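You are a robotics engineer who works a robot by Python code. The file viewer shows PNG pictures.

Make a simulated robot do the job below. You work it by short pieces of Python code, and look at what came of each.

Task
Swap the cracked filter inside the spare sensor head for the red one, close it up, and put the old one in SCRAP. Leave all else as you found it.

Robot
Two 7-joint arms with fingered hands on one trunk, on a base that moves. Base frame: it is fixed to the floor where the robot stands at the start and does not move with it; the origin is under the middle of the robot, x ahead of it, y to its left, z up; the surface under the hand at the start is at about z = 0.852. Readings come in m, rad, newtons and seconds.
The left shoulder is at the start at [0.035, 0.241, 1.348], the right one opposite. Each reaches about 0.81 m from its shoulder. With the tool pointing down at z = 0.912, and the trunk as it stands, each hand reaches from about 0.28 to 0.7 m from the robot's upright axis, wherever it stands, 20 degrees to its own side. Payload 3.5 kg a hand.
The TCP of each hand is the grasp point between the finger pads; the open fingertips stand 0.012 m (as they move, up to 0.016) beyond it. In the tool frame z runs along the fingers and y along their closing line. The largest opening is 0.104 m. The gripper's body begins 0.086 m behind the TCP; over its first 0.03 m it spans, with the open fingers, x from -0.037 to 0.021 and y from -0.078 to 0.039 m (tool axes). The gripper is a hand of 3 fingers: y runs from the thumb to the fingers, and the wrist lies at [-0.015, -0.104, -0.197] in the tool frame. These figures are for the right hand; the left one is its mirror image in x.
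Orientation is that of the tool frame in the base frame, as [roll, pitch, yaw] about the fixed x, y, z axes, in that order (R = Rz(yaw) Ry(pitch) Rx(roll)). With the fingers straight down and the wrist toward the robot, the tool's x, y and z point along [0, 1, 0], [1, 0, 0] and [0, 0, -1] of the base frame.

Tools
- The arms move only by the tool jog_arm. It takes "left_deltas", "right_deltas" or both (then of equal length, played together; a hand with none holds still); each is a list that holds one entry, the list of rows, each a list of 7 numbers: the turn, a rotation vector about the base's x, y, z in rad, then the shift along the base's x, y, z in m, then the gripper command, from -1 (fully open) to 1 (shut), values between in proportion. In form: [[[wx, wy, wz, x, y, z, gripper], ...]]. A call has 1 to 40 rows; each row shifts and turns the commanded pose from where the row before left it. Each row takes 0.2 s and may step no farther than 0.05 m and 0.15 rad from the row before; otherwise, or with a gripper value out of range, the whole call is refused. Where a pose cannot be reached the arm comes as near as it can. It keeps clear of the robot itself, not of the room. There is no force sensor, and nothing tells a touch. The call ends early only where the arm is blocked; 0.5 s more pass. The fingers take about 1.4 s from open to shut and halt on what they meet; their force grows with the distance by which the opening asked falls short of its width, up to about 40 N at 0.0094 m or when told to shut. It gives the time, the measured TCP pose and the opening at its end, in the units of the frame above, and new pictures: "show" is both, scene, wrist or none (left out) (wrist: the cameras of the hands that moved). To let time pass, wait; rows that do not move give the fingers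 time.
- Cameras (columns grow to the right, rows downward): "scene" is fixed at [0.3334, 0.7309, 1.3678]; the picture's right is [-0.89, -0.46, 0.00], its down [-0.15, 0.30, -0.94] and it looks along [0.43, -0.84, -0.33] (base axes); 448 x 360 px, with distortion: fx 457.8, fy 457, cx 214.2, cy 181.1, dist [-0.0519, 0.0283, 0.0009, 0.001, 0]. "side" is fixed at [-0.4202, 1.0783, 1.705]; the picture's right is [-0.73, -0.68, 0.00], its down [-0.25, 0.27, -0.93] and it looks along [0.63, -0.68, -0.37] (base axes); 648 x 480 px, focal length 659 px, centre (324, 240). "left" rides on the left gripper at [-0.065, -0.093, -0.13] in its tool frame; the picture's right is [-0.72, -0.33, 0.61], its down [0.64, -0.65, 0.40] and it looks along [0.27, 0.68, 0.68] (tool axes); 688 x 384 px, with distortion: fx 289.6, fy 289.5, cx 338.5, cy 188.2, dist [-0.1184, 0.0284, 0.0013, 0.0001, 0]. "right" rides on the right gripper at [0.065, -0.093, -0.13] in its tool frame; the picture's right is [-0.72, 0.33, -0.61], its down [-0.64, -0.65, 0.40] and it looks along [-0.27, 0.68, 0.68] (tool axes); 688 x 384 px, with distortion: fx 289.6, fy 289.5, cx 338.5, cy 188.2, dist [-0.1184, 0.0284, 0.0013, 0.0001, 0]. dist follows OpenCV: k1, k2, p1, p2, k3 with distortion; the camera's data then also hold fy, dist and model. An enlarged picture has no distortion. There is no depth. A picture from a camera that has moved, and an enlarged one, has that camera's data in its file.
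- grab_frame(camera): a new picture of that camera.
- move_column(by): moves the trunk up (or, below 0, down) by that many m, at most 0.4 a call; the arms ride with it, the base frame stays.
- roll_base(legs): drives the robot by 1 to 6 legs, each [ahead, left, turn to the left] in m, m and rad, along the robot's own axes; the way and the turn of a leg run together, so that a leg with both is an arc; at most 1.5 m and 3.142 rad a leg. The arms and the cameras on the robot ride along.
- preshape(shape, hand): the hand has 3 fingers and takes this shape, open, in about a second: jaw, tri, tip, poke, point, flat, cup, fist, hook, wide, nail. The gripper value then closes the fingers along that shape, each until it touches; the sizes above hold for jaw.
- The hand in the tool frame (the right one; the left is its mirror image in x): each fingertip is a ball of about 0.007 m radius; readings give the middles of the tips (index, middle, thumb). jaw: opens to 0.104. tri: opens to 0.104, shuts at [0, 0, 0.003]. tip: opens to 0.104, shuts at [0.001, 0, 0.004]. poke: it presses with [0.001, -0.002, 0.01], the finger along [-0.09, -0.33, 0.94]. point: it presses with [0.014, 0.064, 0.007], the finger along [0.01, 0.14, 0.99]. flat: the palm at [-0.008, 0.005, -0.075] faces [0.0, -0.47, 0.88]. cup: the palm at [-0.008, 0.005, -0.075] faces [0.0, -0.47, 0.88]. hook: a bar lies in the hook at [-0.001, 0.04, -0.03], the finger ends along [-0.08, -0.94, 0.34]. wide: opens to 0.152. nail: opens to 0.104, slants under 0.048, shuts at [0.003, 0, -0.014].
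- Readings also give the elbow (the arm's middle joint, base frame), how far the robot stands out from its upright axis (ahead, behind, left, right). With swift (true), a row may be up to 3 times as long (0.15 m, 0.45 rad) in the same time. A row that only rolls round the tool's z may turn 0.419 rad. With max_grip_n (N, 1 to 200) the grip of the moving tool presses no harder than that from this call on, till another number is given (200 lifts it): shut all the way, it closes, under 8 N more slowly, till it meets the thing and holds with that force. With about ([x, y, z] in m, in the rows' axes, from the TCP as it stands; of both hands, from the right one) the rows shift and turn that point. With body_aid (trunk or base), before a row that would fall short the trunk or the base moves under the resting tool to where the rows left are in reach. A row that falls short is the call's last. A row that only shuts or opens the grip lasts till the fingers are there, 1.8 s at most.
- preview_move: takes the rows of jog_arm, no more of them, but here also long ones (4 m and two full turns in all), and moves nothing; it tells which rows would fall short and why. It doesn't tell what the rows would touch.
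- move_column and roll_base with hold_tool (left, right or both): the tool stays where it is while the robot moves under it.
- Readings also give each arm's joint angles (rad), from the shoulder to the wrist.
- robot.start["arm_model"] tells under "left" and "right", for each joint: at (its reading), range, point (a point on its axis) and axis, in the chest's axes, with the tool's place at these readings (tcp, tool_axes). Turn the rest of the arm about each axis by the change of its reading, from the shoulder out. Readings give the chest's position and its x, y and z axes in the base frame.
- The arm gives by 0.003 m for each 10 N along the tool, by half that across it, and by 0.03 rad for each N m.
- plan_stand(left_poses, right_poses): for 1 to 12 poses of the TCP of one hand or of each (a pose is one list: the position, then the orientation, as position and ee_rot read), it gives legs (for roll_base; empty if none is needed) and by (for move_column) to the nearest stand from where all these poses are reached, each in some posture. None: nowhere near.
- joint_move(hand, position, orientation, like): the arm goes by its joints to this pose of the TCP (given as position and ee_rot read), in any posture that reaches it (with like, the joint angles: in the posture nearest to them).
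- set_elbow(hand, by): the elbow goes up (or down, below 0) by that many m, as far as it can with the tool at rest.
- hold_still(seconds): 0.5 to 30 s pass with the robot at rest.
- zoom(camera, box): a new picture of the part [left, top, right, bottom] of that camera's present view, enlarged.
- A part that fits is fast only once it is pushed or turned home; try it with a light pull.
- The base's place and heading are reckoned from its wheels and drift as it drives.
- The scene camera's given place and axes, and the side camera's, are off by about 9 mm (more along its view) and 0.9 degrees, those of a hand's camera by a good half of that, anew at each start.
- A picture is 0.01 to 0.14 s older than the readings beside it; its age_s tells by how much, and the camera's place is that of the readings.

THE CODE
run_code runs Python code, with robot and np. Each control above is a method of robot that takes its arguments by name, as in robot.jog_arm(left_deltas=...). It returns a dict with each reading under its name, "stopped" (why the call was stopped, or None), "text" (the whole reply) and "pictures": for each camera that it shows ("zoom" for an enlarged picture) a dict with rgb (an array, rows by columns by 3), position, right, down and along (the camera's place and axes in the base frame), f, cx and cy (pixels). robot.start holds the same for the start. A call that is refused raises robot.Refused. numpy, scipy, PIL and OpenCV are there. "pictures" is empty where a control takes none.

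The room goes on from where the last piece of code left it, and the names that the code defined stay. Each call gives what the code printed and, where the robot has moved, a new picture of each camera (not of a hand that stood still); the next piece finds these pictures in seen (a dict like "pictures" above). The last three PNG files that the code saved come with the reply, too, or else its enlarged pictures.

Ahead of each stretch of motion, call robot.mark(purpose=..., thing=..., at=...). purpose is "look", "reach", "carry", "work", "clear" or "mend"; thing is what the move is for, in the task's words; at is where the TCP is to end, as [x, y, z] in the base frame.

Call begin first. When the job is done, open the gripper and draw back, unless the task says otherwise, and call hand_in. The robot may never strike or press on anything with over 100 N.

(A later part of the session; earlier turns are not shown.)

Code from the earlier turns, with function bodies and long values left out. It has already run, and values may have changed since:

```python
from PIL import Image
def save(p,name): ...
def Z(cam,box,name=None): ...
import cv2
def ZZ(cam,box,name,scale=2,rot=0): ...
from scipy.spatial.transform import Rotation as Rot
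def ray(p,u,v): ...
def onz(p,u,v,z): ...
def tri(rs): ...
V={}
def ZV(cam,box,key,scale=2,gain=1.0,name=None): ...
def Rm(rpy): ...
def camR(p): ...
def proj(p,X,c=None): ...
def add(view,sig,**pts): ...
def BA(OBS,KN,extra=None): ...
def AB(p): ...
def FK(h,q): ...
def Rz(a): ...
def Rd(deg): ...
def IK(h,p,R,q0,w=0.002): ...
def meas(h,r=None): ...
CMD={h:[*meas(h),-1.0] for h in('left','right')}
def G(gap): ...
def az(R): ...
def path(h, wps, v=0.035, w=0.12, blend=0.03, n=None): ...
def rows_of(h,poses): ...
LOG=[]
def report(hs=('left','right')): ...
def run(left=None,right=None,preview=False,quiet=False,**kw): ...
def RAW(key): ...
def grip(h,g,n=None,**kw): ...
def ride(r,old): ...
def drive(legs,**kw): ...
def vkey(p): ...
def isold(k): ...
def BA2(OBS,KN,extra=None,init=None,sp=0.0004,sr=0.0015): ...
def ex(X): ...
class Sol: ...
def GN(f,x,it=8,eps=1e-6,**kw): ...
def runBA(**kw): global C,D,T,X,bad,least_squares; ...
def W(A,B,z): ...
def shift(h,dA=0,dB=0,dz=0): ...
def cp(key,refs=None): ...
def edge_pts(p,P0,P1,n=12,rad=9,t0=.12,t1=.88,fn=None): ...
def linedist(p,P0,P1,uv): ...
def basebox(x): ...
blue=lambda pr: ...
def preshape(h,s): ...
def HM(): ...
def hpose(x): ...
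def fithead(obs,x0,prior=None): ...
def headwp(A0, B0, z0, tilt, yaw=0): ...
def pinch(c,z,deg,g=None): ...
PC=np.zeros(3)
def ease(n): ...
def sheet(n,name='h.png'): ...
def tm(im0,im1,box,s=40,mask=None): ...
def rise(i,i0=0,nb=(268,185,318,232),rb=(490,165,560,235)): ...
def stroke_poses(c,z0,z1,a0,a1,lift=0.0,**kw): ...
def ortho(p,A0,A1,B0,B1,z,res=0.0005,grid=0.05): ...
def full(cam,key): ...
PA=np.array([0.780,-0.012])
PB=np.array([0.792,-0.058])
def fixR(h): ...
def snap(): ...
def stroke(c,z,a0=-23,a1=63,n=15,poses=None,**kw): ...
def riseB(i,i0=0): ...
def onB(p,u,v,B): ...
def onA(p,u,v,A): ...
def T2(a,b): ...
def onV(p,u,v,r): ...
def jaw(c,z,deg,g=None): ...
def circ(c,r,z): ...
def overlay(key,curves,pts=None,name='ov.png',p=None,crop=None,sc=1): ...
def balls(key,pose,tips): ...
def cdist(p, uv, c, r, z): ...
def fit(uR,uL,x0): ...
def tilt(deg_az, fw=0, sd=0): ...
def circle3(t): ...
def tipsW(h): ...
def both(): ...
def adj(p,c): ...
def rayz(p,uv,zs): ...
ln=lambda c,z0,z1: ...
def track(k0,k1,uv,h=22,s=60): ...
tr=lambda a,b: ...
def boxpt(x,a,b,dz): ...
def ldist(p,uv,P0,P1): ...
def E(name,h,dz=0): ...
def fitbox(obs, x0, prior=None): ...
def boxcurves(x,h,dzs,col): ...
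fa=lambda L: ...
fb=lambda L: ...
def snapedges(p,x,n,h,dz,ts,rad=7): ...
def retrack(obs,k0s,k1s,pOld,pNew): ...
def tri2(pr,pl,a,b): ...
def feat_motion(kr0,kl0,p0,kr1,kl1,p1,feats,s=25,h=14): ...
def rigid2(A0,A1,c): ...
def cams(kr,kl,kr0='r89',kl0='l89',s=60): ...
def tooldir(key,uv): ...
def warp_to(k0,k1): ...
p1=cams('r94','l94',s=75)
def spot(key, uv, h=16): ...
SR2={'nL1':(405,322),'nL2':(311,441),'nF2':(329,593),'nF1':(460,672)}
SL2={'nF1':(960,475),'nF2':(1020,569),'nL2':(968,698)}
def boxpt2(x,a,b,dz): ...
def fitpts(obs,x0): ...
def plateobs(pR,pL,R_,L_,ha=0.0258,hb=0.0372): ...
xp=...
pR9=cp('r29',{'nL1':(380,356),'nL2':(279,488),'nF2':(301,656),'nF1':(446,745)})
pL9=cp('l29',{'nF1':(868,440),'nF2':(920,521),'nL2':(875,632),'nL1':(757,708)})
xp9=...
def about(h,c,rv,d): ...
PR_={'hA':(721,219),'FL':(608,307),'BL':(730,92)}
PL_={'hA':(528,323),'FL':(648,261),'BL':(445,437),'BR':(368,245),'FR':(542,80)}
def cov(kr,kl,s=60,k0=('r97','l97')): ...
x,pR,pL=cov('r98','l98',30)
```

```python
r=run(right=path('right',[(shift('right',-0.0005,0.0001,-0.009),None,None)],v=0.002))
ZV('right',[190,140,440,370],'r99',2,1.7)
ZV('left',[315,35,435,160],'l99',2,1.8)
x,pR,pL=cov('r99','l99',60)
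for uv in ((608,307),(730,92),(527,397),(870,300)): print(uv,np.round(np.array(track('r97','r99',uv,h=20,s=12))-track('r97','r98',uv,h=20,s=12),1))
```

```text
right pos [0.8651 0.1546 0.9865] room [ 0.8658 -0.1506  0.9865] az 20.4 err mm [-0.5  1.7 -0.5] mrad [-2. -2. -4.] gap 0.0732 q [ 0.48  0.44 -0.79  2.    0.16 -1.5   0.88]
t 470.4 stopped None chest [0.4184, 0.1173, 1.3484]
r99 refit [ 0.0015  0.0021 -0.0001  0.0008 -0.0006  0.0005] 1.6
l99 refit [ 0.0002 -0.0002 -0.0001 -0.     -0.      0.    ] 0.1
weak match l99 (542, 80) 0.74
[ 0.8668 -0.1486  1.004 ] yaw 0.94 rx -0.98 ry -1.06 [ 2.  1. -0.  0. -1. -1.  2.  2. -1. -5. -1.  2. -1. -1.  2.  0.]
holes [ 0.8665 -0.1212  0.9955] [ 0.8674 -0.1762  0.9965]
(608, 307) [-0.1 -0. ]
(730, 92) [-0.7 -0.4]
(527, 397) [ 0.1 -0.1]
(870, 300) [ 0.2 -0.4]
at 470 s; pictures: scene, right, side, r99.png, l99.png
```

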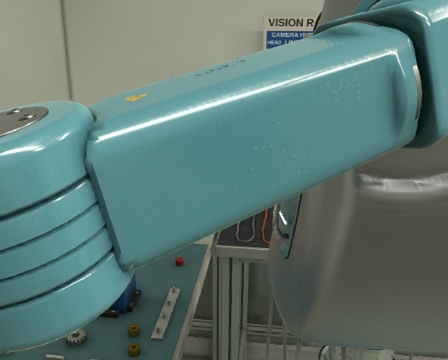

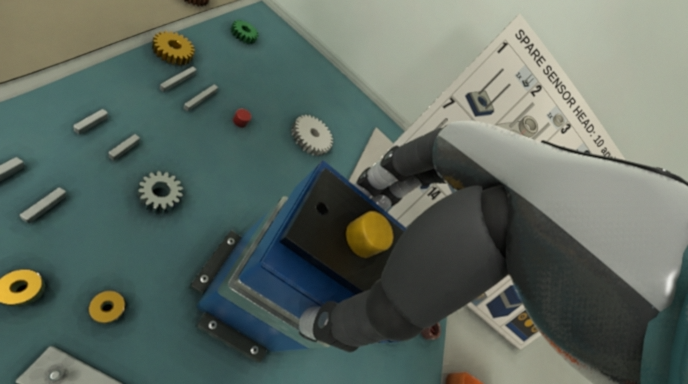

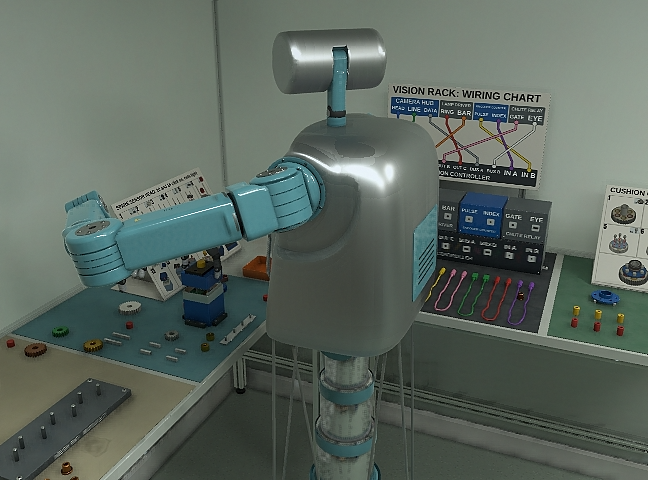

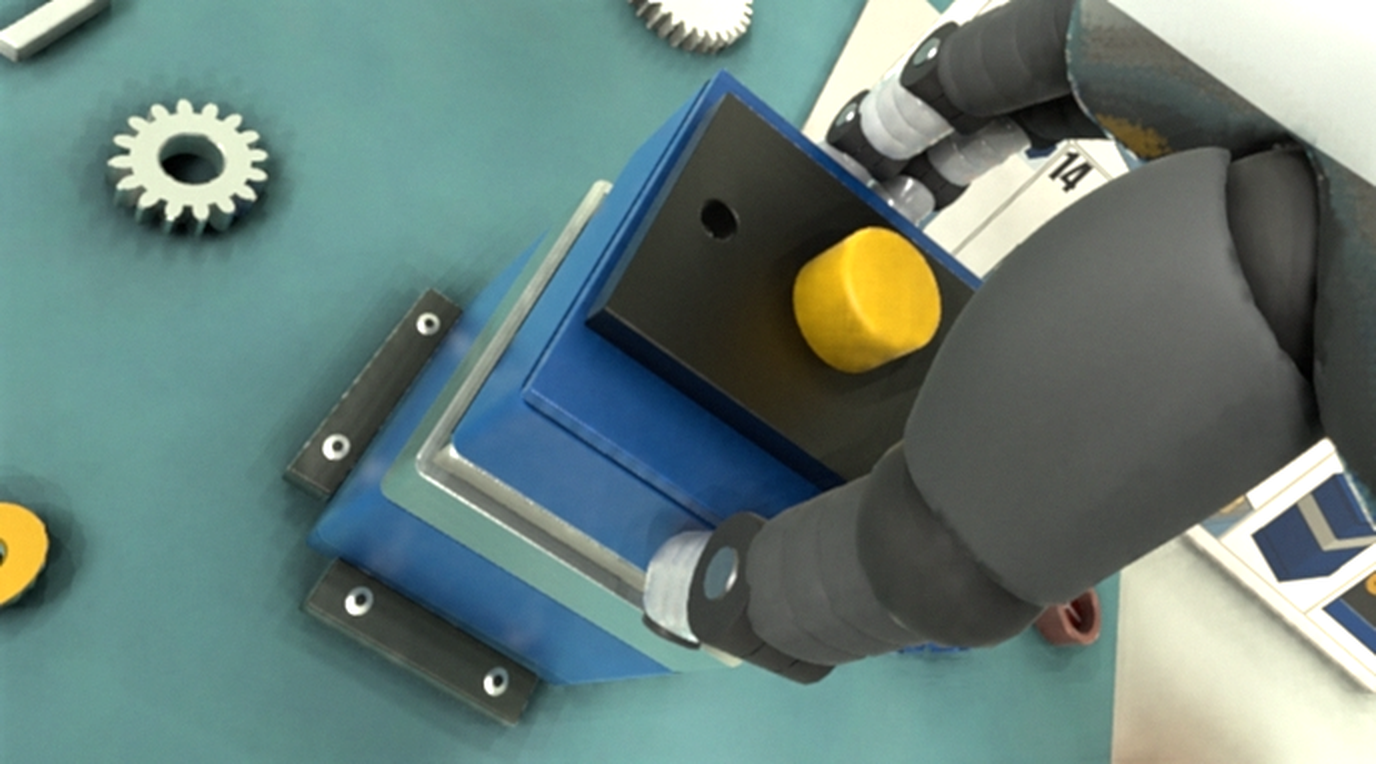

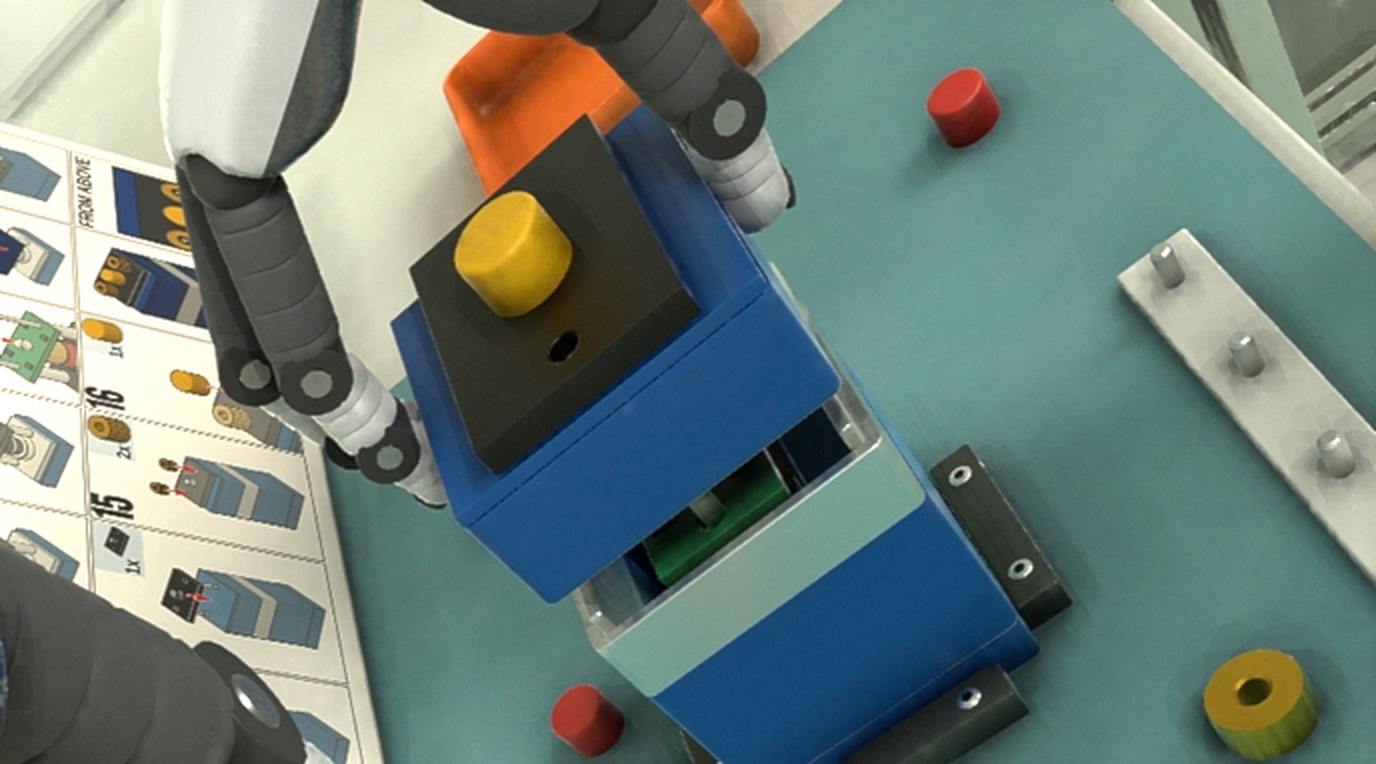

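```python
r=run(right=path('right',[(shift('right',0.0002,0.0003,-0.011),None,None)],v=0.003))
ZV('right',[190,140,440,370],'r100',2,1.7)
ZV('left',[315,35,435,160],'l100',2,1.8)
for uv in ((608,307),(730,92),(527,397),(870,300)): print(uv,np.round(np.array(track('r97','r100',uv,h=20,s=12))-track('r97','r98',uv,h=20,s=12),1))
ZV('left',[362,92,412,138],'l100z',2,1.8)
```

```text
right pos [0.8632 0.1567 0.9757] room [ 0.8647 -0.148   0.9757] az 20.5 err mm [-2.5  3.5 -0.3] mrad [-2.  1. -3.] gap 0.073 q [ 0.46  0.44 -0.8   1.97  0.14 -1.46  0.89]
t 472.0 stopped None chest [0.4186, 0.1173, 1.3484]
(608, 307) [ 0.5 -6.5]
(730, 92) [ 2.5 -1.6]
(527, 397) [-0.5 -9.2]
(870, 300) [1.7 0.2]
at 472 s; pictures: scene, right, side, r100.png, l100.png, l100z.png
```

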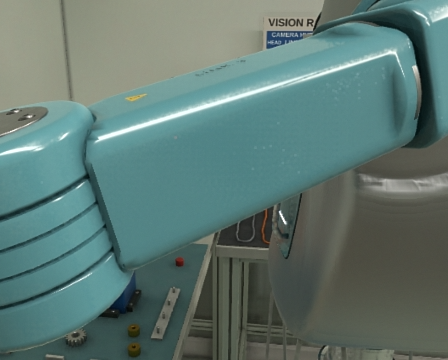

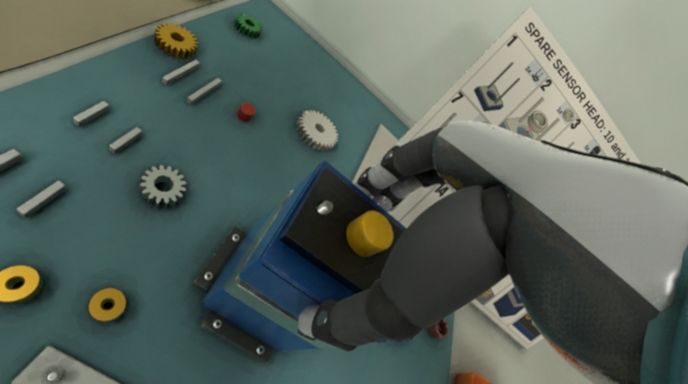

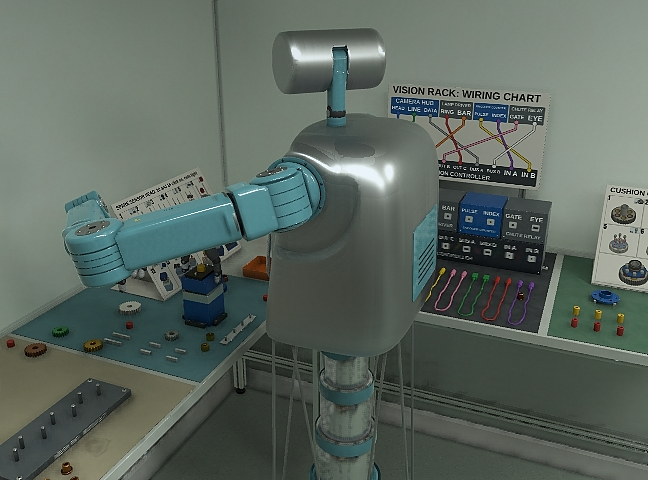

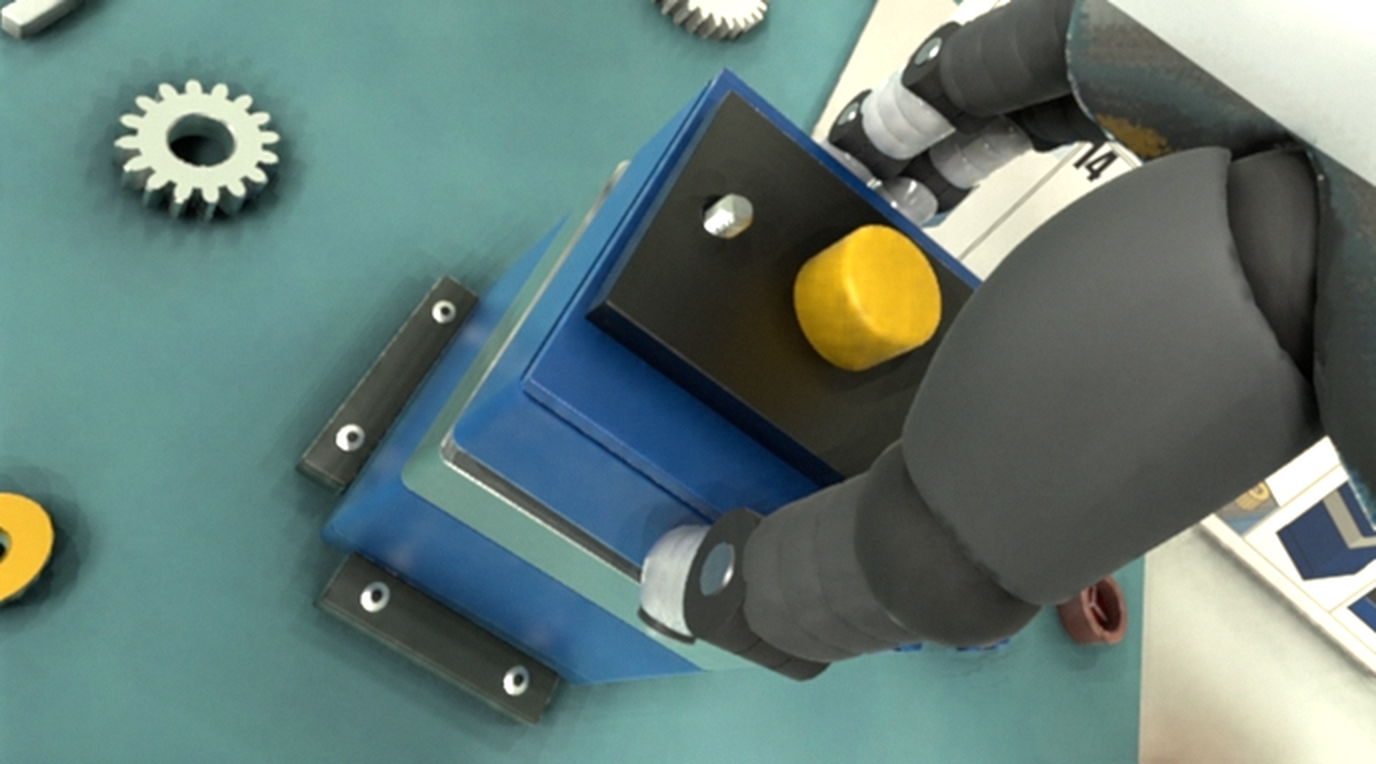

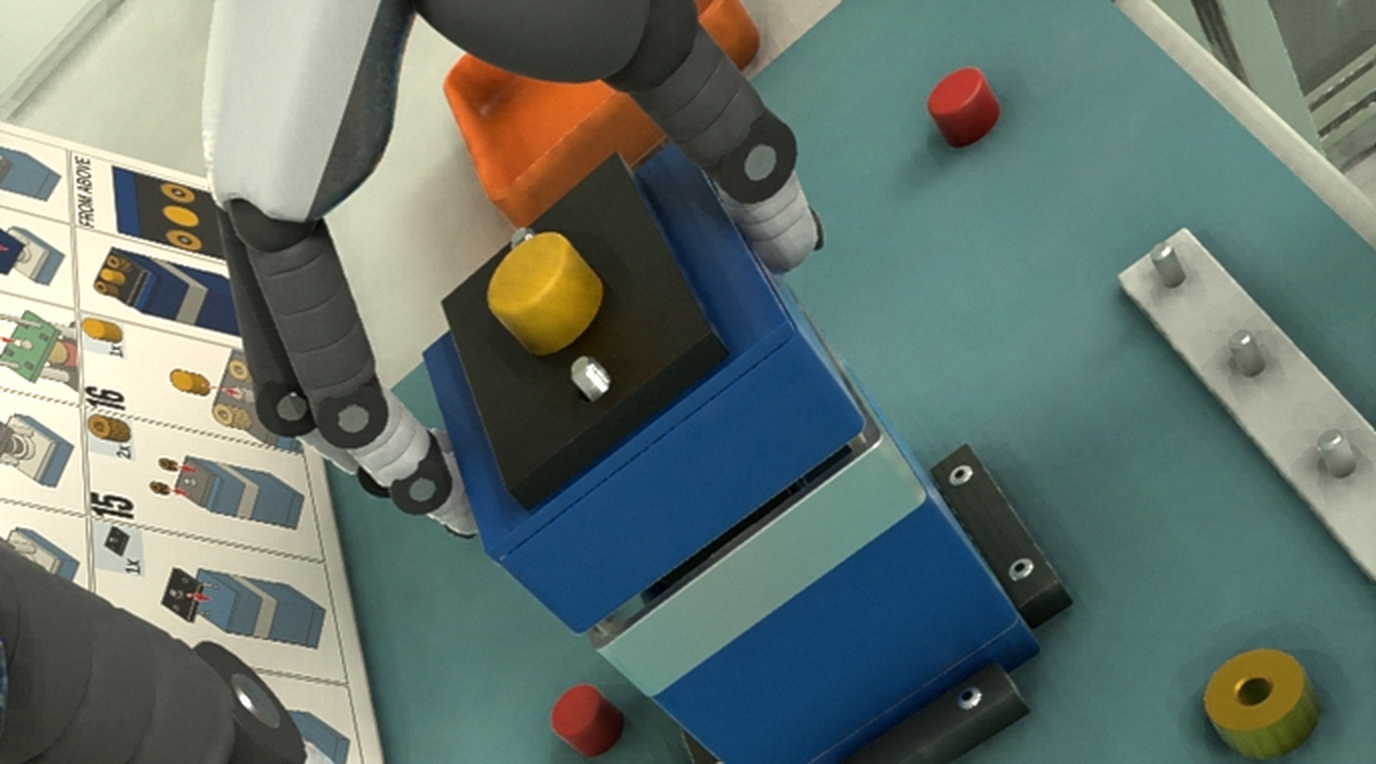

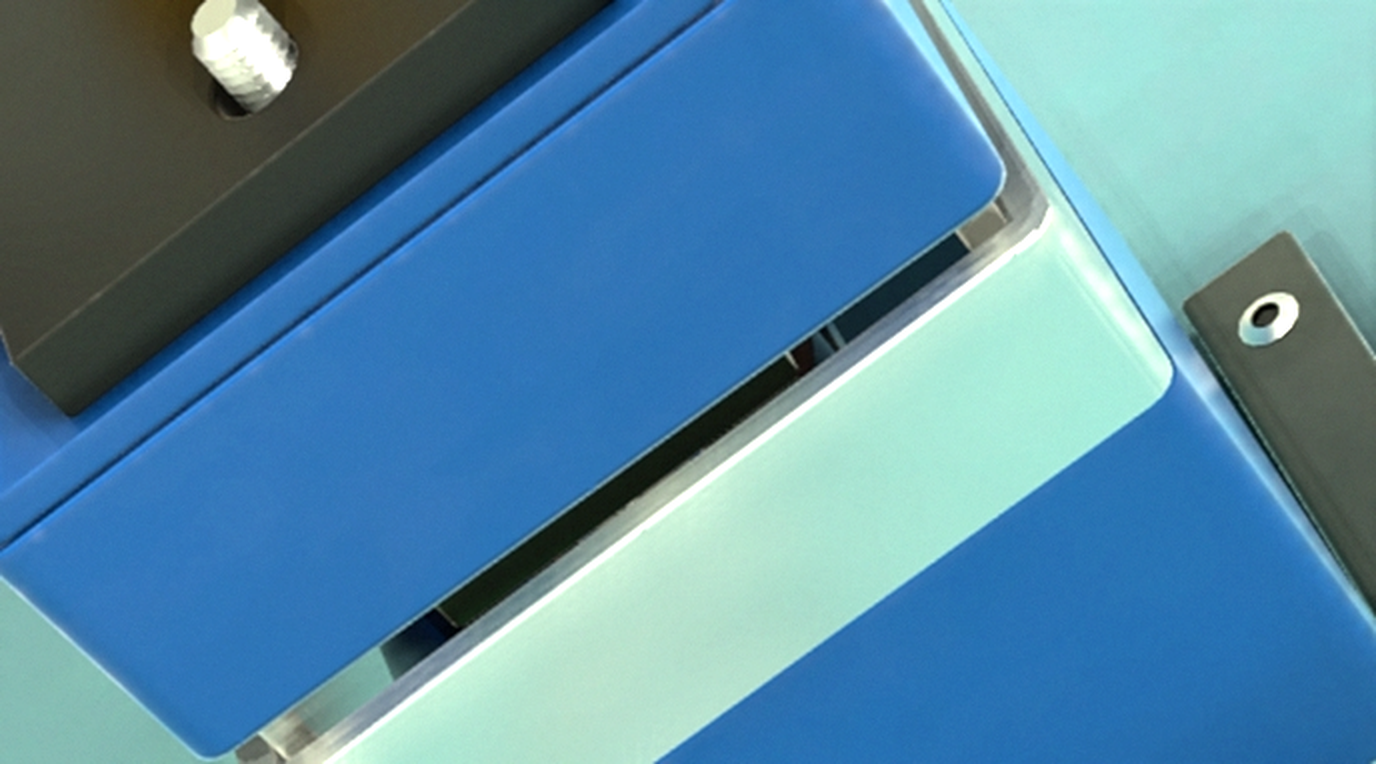

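```python
pR=cp('r100',{n:track('r97','r100',uv,h=16,s=70) for n,uv in SR2.items()}); pL=cp('l100',SL2); pz=cp('l100z',{'nF1':(1269,318)})
x=fitpts(plateobs(pR,pL,{'FL':(607,301),'BL':(732,90)},{'FL':(712,339),'BL':(513,494),'BR':(442,301),'FR':(617,153)}),xp)
print('cover FL bot',T2((455,440),(863,424)),'band FL',T2((443,452),(882,438)))
print('cover FL top',T2((524,388),(788,322)),'BL top',T2((726,69),(489,551)))
for n,uv,z in (('covFL',(1003,180),0.951),('covBL',(205,757),0.951),('bandFL',(1047,213),0.9437)): print(n,AB(onz(pz,*uv,z)).round(4))
print('covBL',AB(onz(pL,584,632,0.951)).round(4),'bandBL',AB(onz(pL,599,649,0.9437)).round(4))
Image.fromarray(V['r100']['rgb']).crop((380,330,720,660)).resize((1020,990),Image.LANCZOS).save('a.png')
```

```text
r100 refit [-0.0004 -0.001   0.0003 -0.0004  0.0001 -0.0003] 0.8
l100 refit [ 0.0002 -0.     -0.0001 -0.     -0.0001 -0.    ] 0.1
l100z refit [ 0.0002 -0.0004 -0.0002 -0.0001 -0.0001  0.    ] 0.2
[ 0.8677 -0.1486  0.9918] yaw -0.57 rx -1.26 ry -0.36 [-2.  0.  1.  1. -1. -1. -5.  1. -1.  1.  0. -0.]
cover FL bot (array([ 0.8293, -0.1105,  0.9495]), np.float64(0.03)) band FL (array([ 0.8284, -0.1108,  0.9432]), np.float64(0.44))
cover FL top (array([ 0.8286, -0.1094,  0.983 ]), np.float64(0.54)) BL top (array([ 0.905 , -0.1098,  0.9839]), np.float64(0.06))
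covFL [ 0.8292 -0.1084  0.951 ]
covBL [ 0.9053 -0.1093  0.951 ]
bandFL [ 0.8282 -0.1107  0.9437]
covBL [ 0.9033 -0.108   0.951 ] bandBL [ 0.904  -0.1085  0.9437]
at 472 s; pictures: a.png
```

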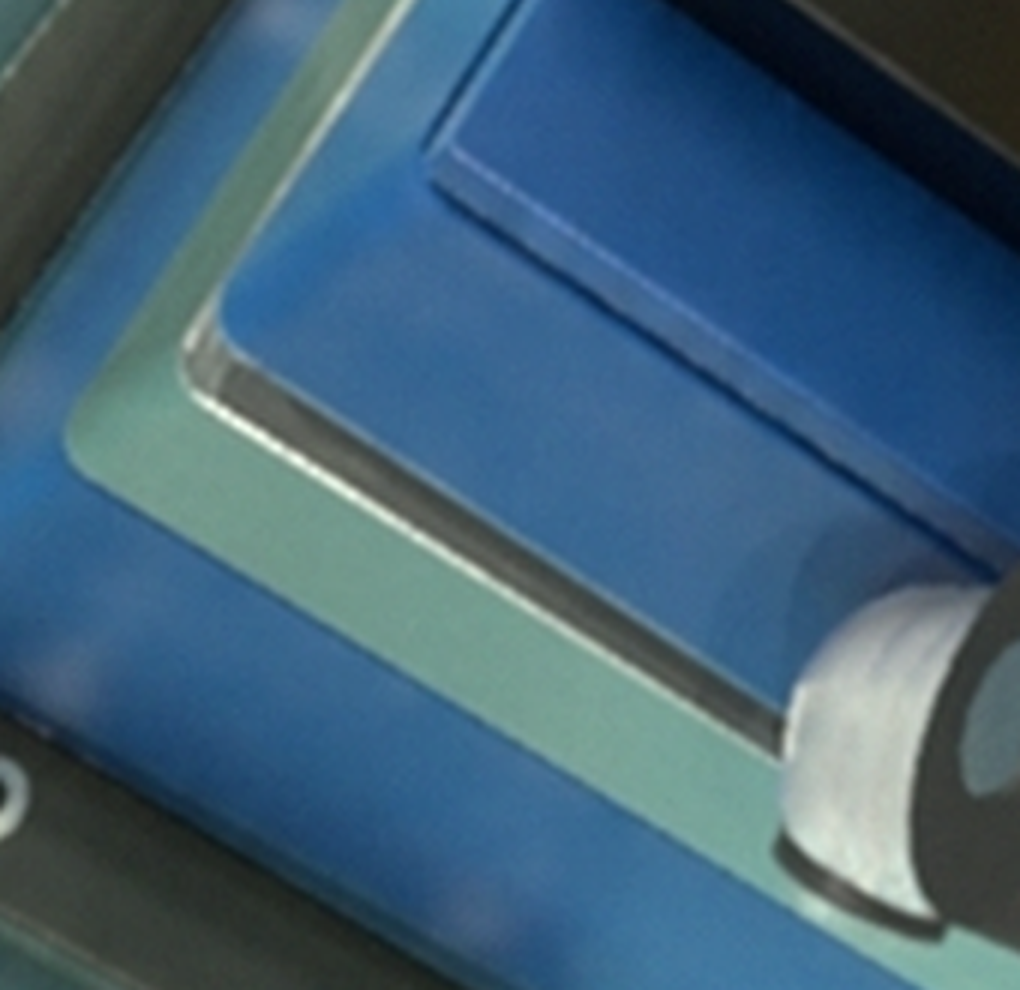

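```python
a=about('right',W(0.8675,-0.1486,0.97),(0.5,0,1.1),(-0.0002,0,-0.0005))
r=run(right=path('right',[a,(a[0]+[0,0,-0.004],None,None)],v=0.002,w=0.012))
ZV('right',[190,140,440,370],'r101',2,1.7)
ZV('left',[315,35,435,160],'l101',2,1.8)
for uv in ((608,307),(730,92),(527,397),(870,300)): print(uv,np.round(np.array(track('r97','r101',uv,h=20,s=14))-track('r97','r98',uv,h=20,s=12),1))
ZV('left',[362,92,412,138],'l101z',2,1.8)
```

```text
right pos [0.8646 0.156  0.9707] room [ 0.8658 -0.1491  0.9707] az 21.3 err mm [-0.9  3.  -0.8] mrad [ 1. -7. -8.] gap 0.0731 q [ 0.45  0.44 -0.79  1.96  0.15 -1.43  0.88]
t 473.5 stopped None chest [0.4184, 0.1173, 1.3484]
(608, 307) [ 2.8 -4. ]
(730, 92) [ 2.9 -1.6]
(527, 397) [ 1.6 -6. ]
(870, 300) [3.  0.4]
at 473 s; pictures: scene, right, side, r101.png, l101.png, l101z.png
```

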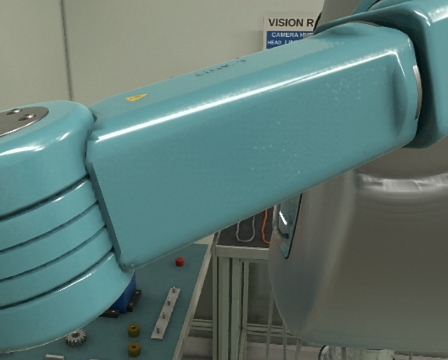

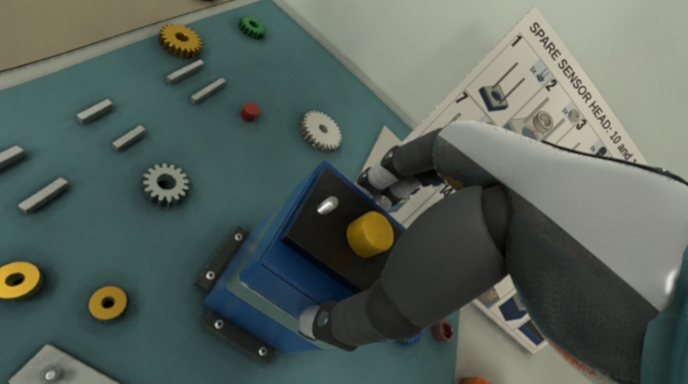

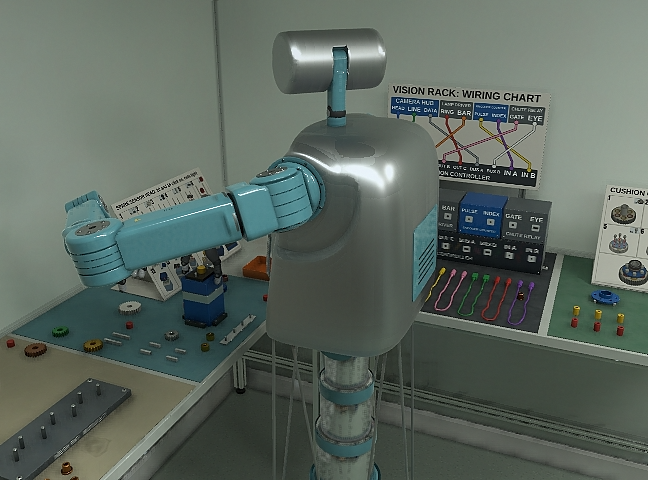

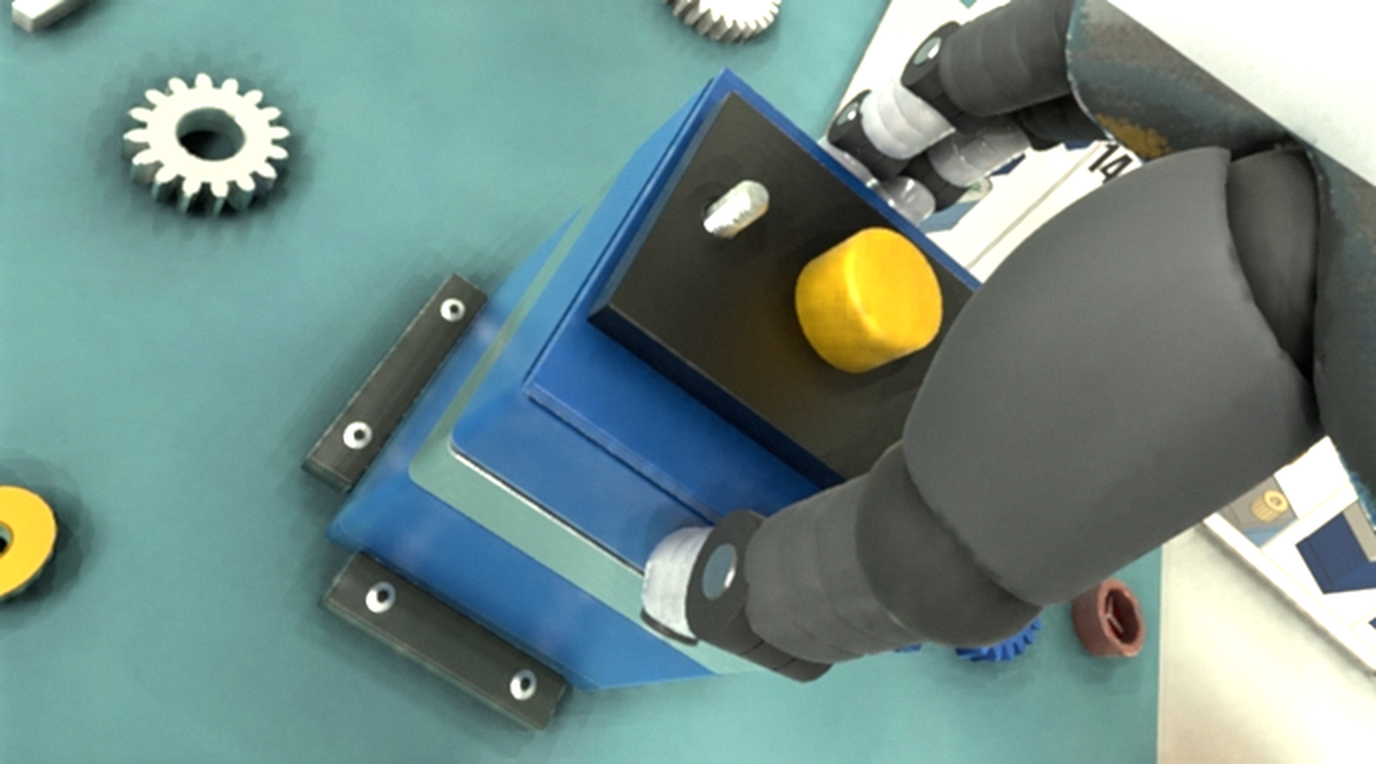

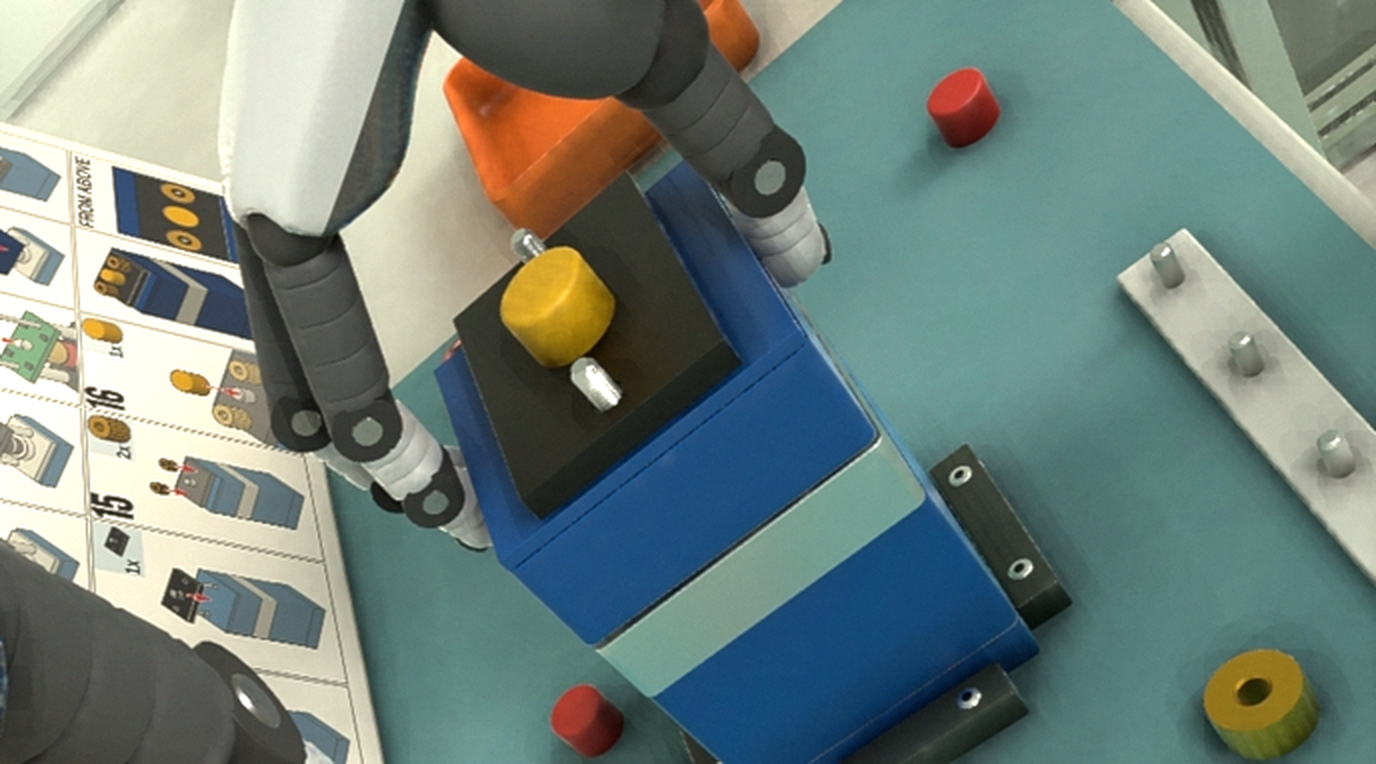

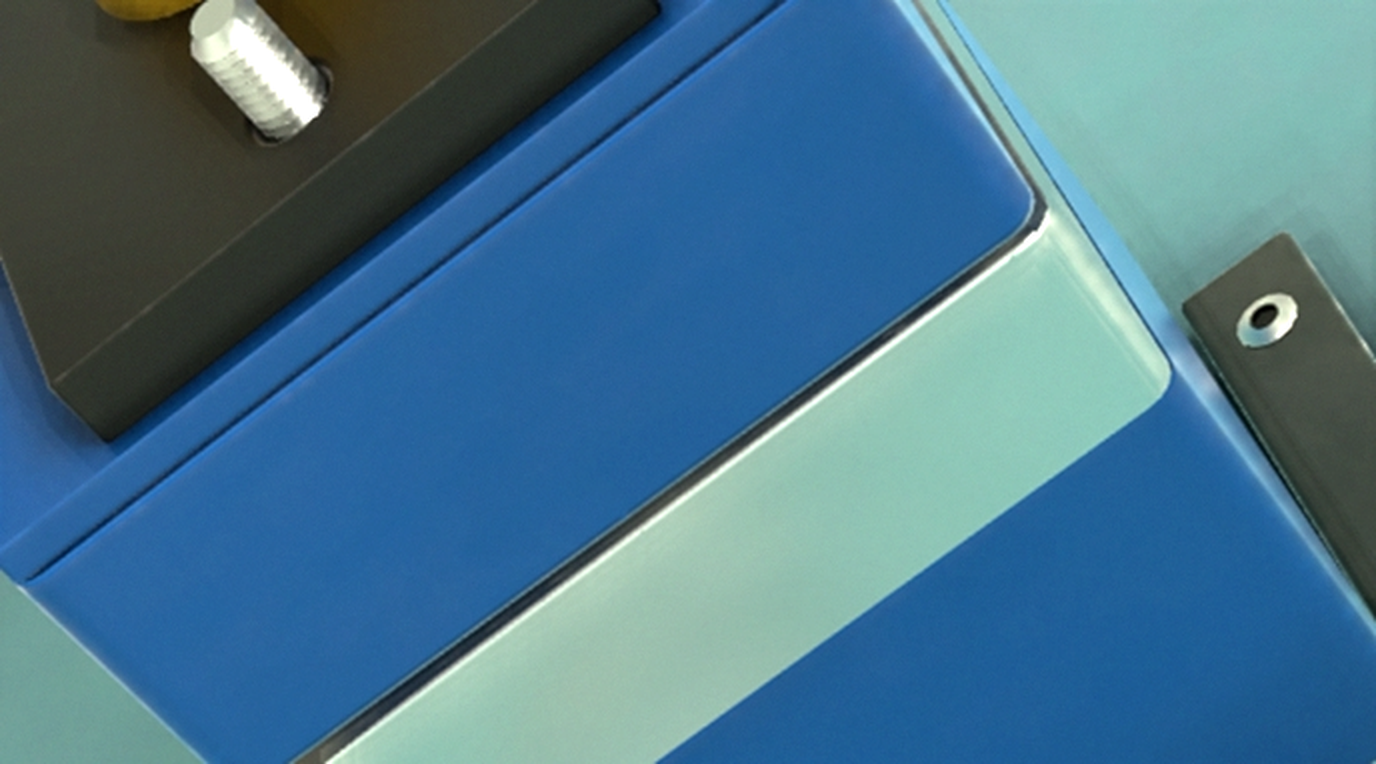

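```python
r=run(right=path('right',[(shift('right',0,0,-0.0038),None,None)],v=0.002))
robot.mark(purpose='clear',thing='cover of the sensor head',at=[float(x) for x in shift('right',0,0,0.07)])
r=grip('right',G(0.096))
ZV('right',[190,140,440,370],'r102',2,1.7)
ZV('left',[315,35,435,160],'l102',2,1.8)
ZV('left',[362,92,412,138],'l102z',2,1.8)
print(PA,PB,PC)
for l in LOG:
    if 'right_fingertips' in l and abs(l['right_position'][2]-0.866)<0.004 and l['clock']<300: print(l['clock'],AB(np.array(l['right_position'])).round(4),round(az(Rm(l['right_ee_rot'])),1),l['right_finger_gap'],l['right_fingertips'])
```

```text
right pos [0.8654 0.157  0.9683] room [ 0.8669 -0.1485  0.9683] az 21.8 err mm [-0.1  4.   0.6] mrad [ 0. -4.  1.] gap 0.0723 q [ 0.45  0.45 -0.8   1.96  0.16 -1.42  0.87]
t 474.5 stopped None chest [0.4181, 0.1173, 1.3484]
right pos [0.8645 0.1563 0.9662] room [ 0.8658 -0.1488  0.9662] az 21.9 err mm [-1.   3.3 -1.5] mrad [-0. -2.  1.] gap 0.0946 q [ 0.45  0.45 -0.8   1.96  0.15 -1.41  0.87]
t 475.8 stopped None chest [0.4182, 0.1172, 1.3484]
tips [[0.0055, 0.0548, 0.0035], [-0.0116, 0.0546, 0.0035], [-0.0009, -0.0558, 0.0026]]
[ 0.78  -0.012] [ 0.792 -0.058] [0. 0. 0.]
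188.2 [ 0.7798 -0.0109  0.8659] 57.6 0.0163 [[0.0007, 0.0141, 0.0044], [-0.0082, -0.0022, -0.058], [0.0009, -0.0158, 0.0033]]
189.6 [ 0.7804 -0.0108  0.8664] 57.6 0.0358 [[0.0001, 0.0252, 0.0037], [-0.0086, -0.0039, -0.0487], [-0.0003, -0.0253, 0.0028]]
at 476 s; pictures: scene, right, side, r102.png, l102.png, l102z.png
```

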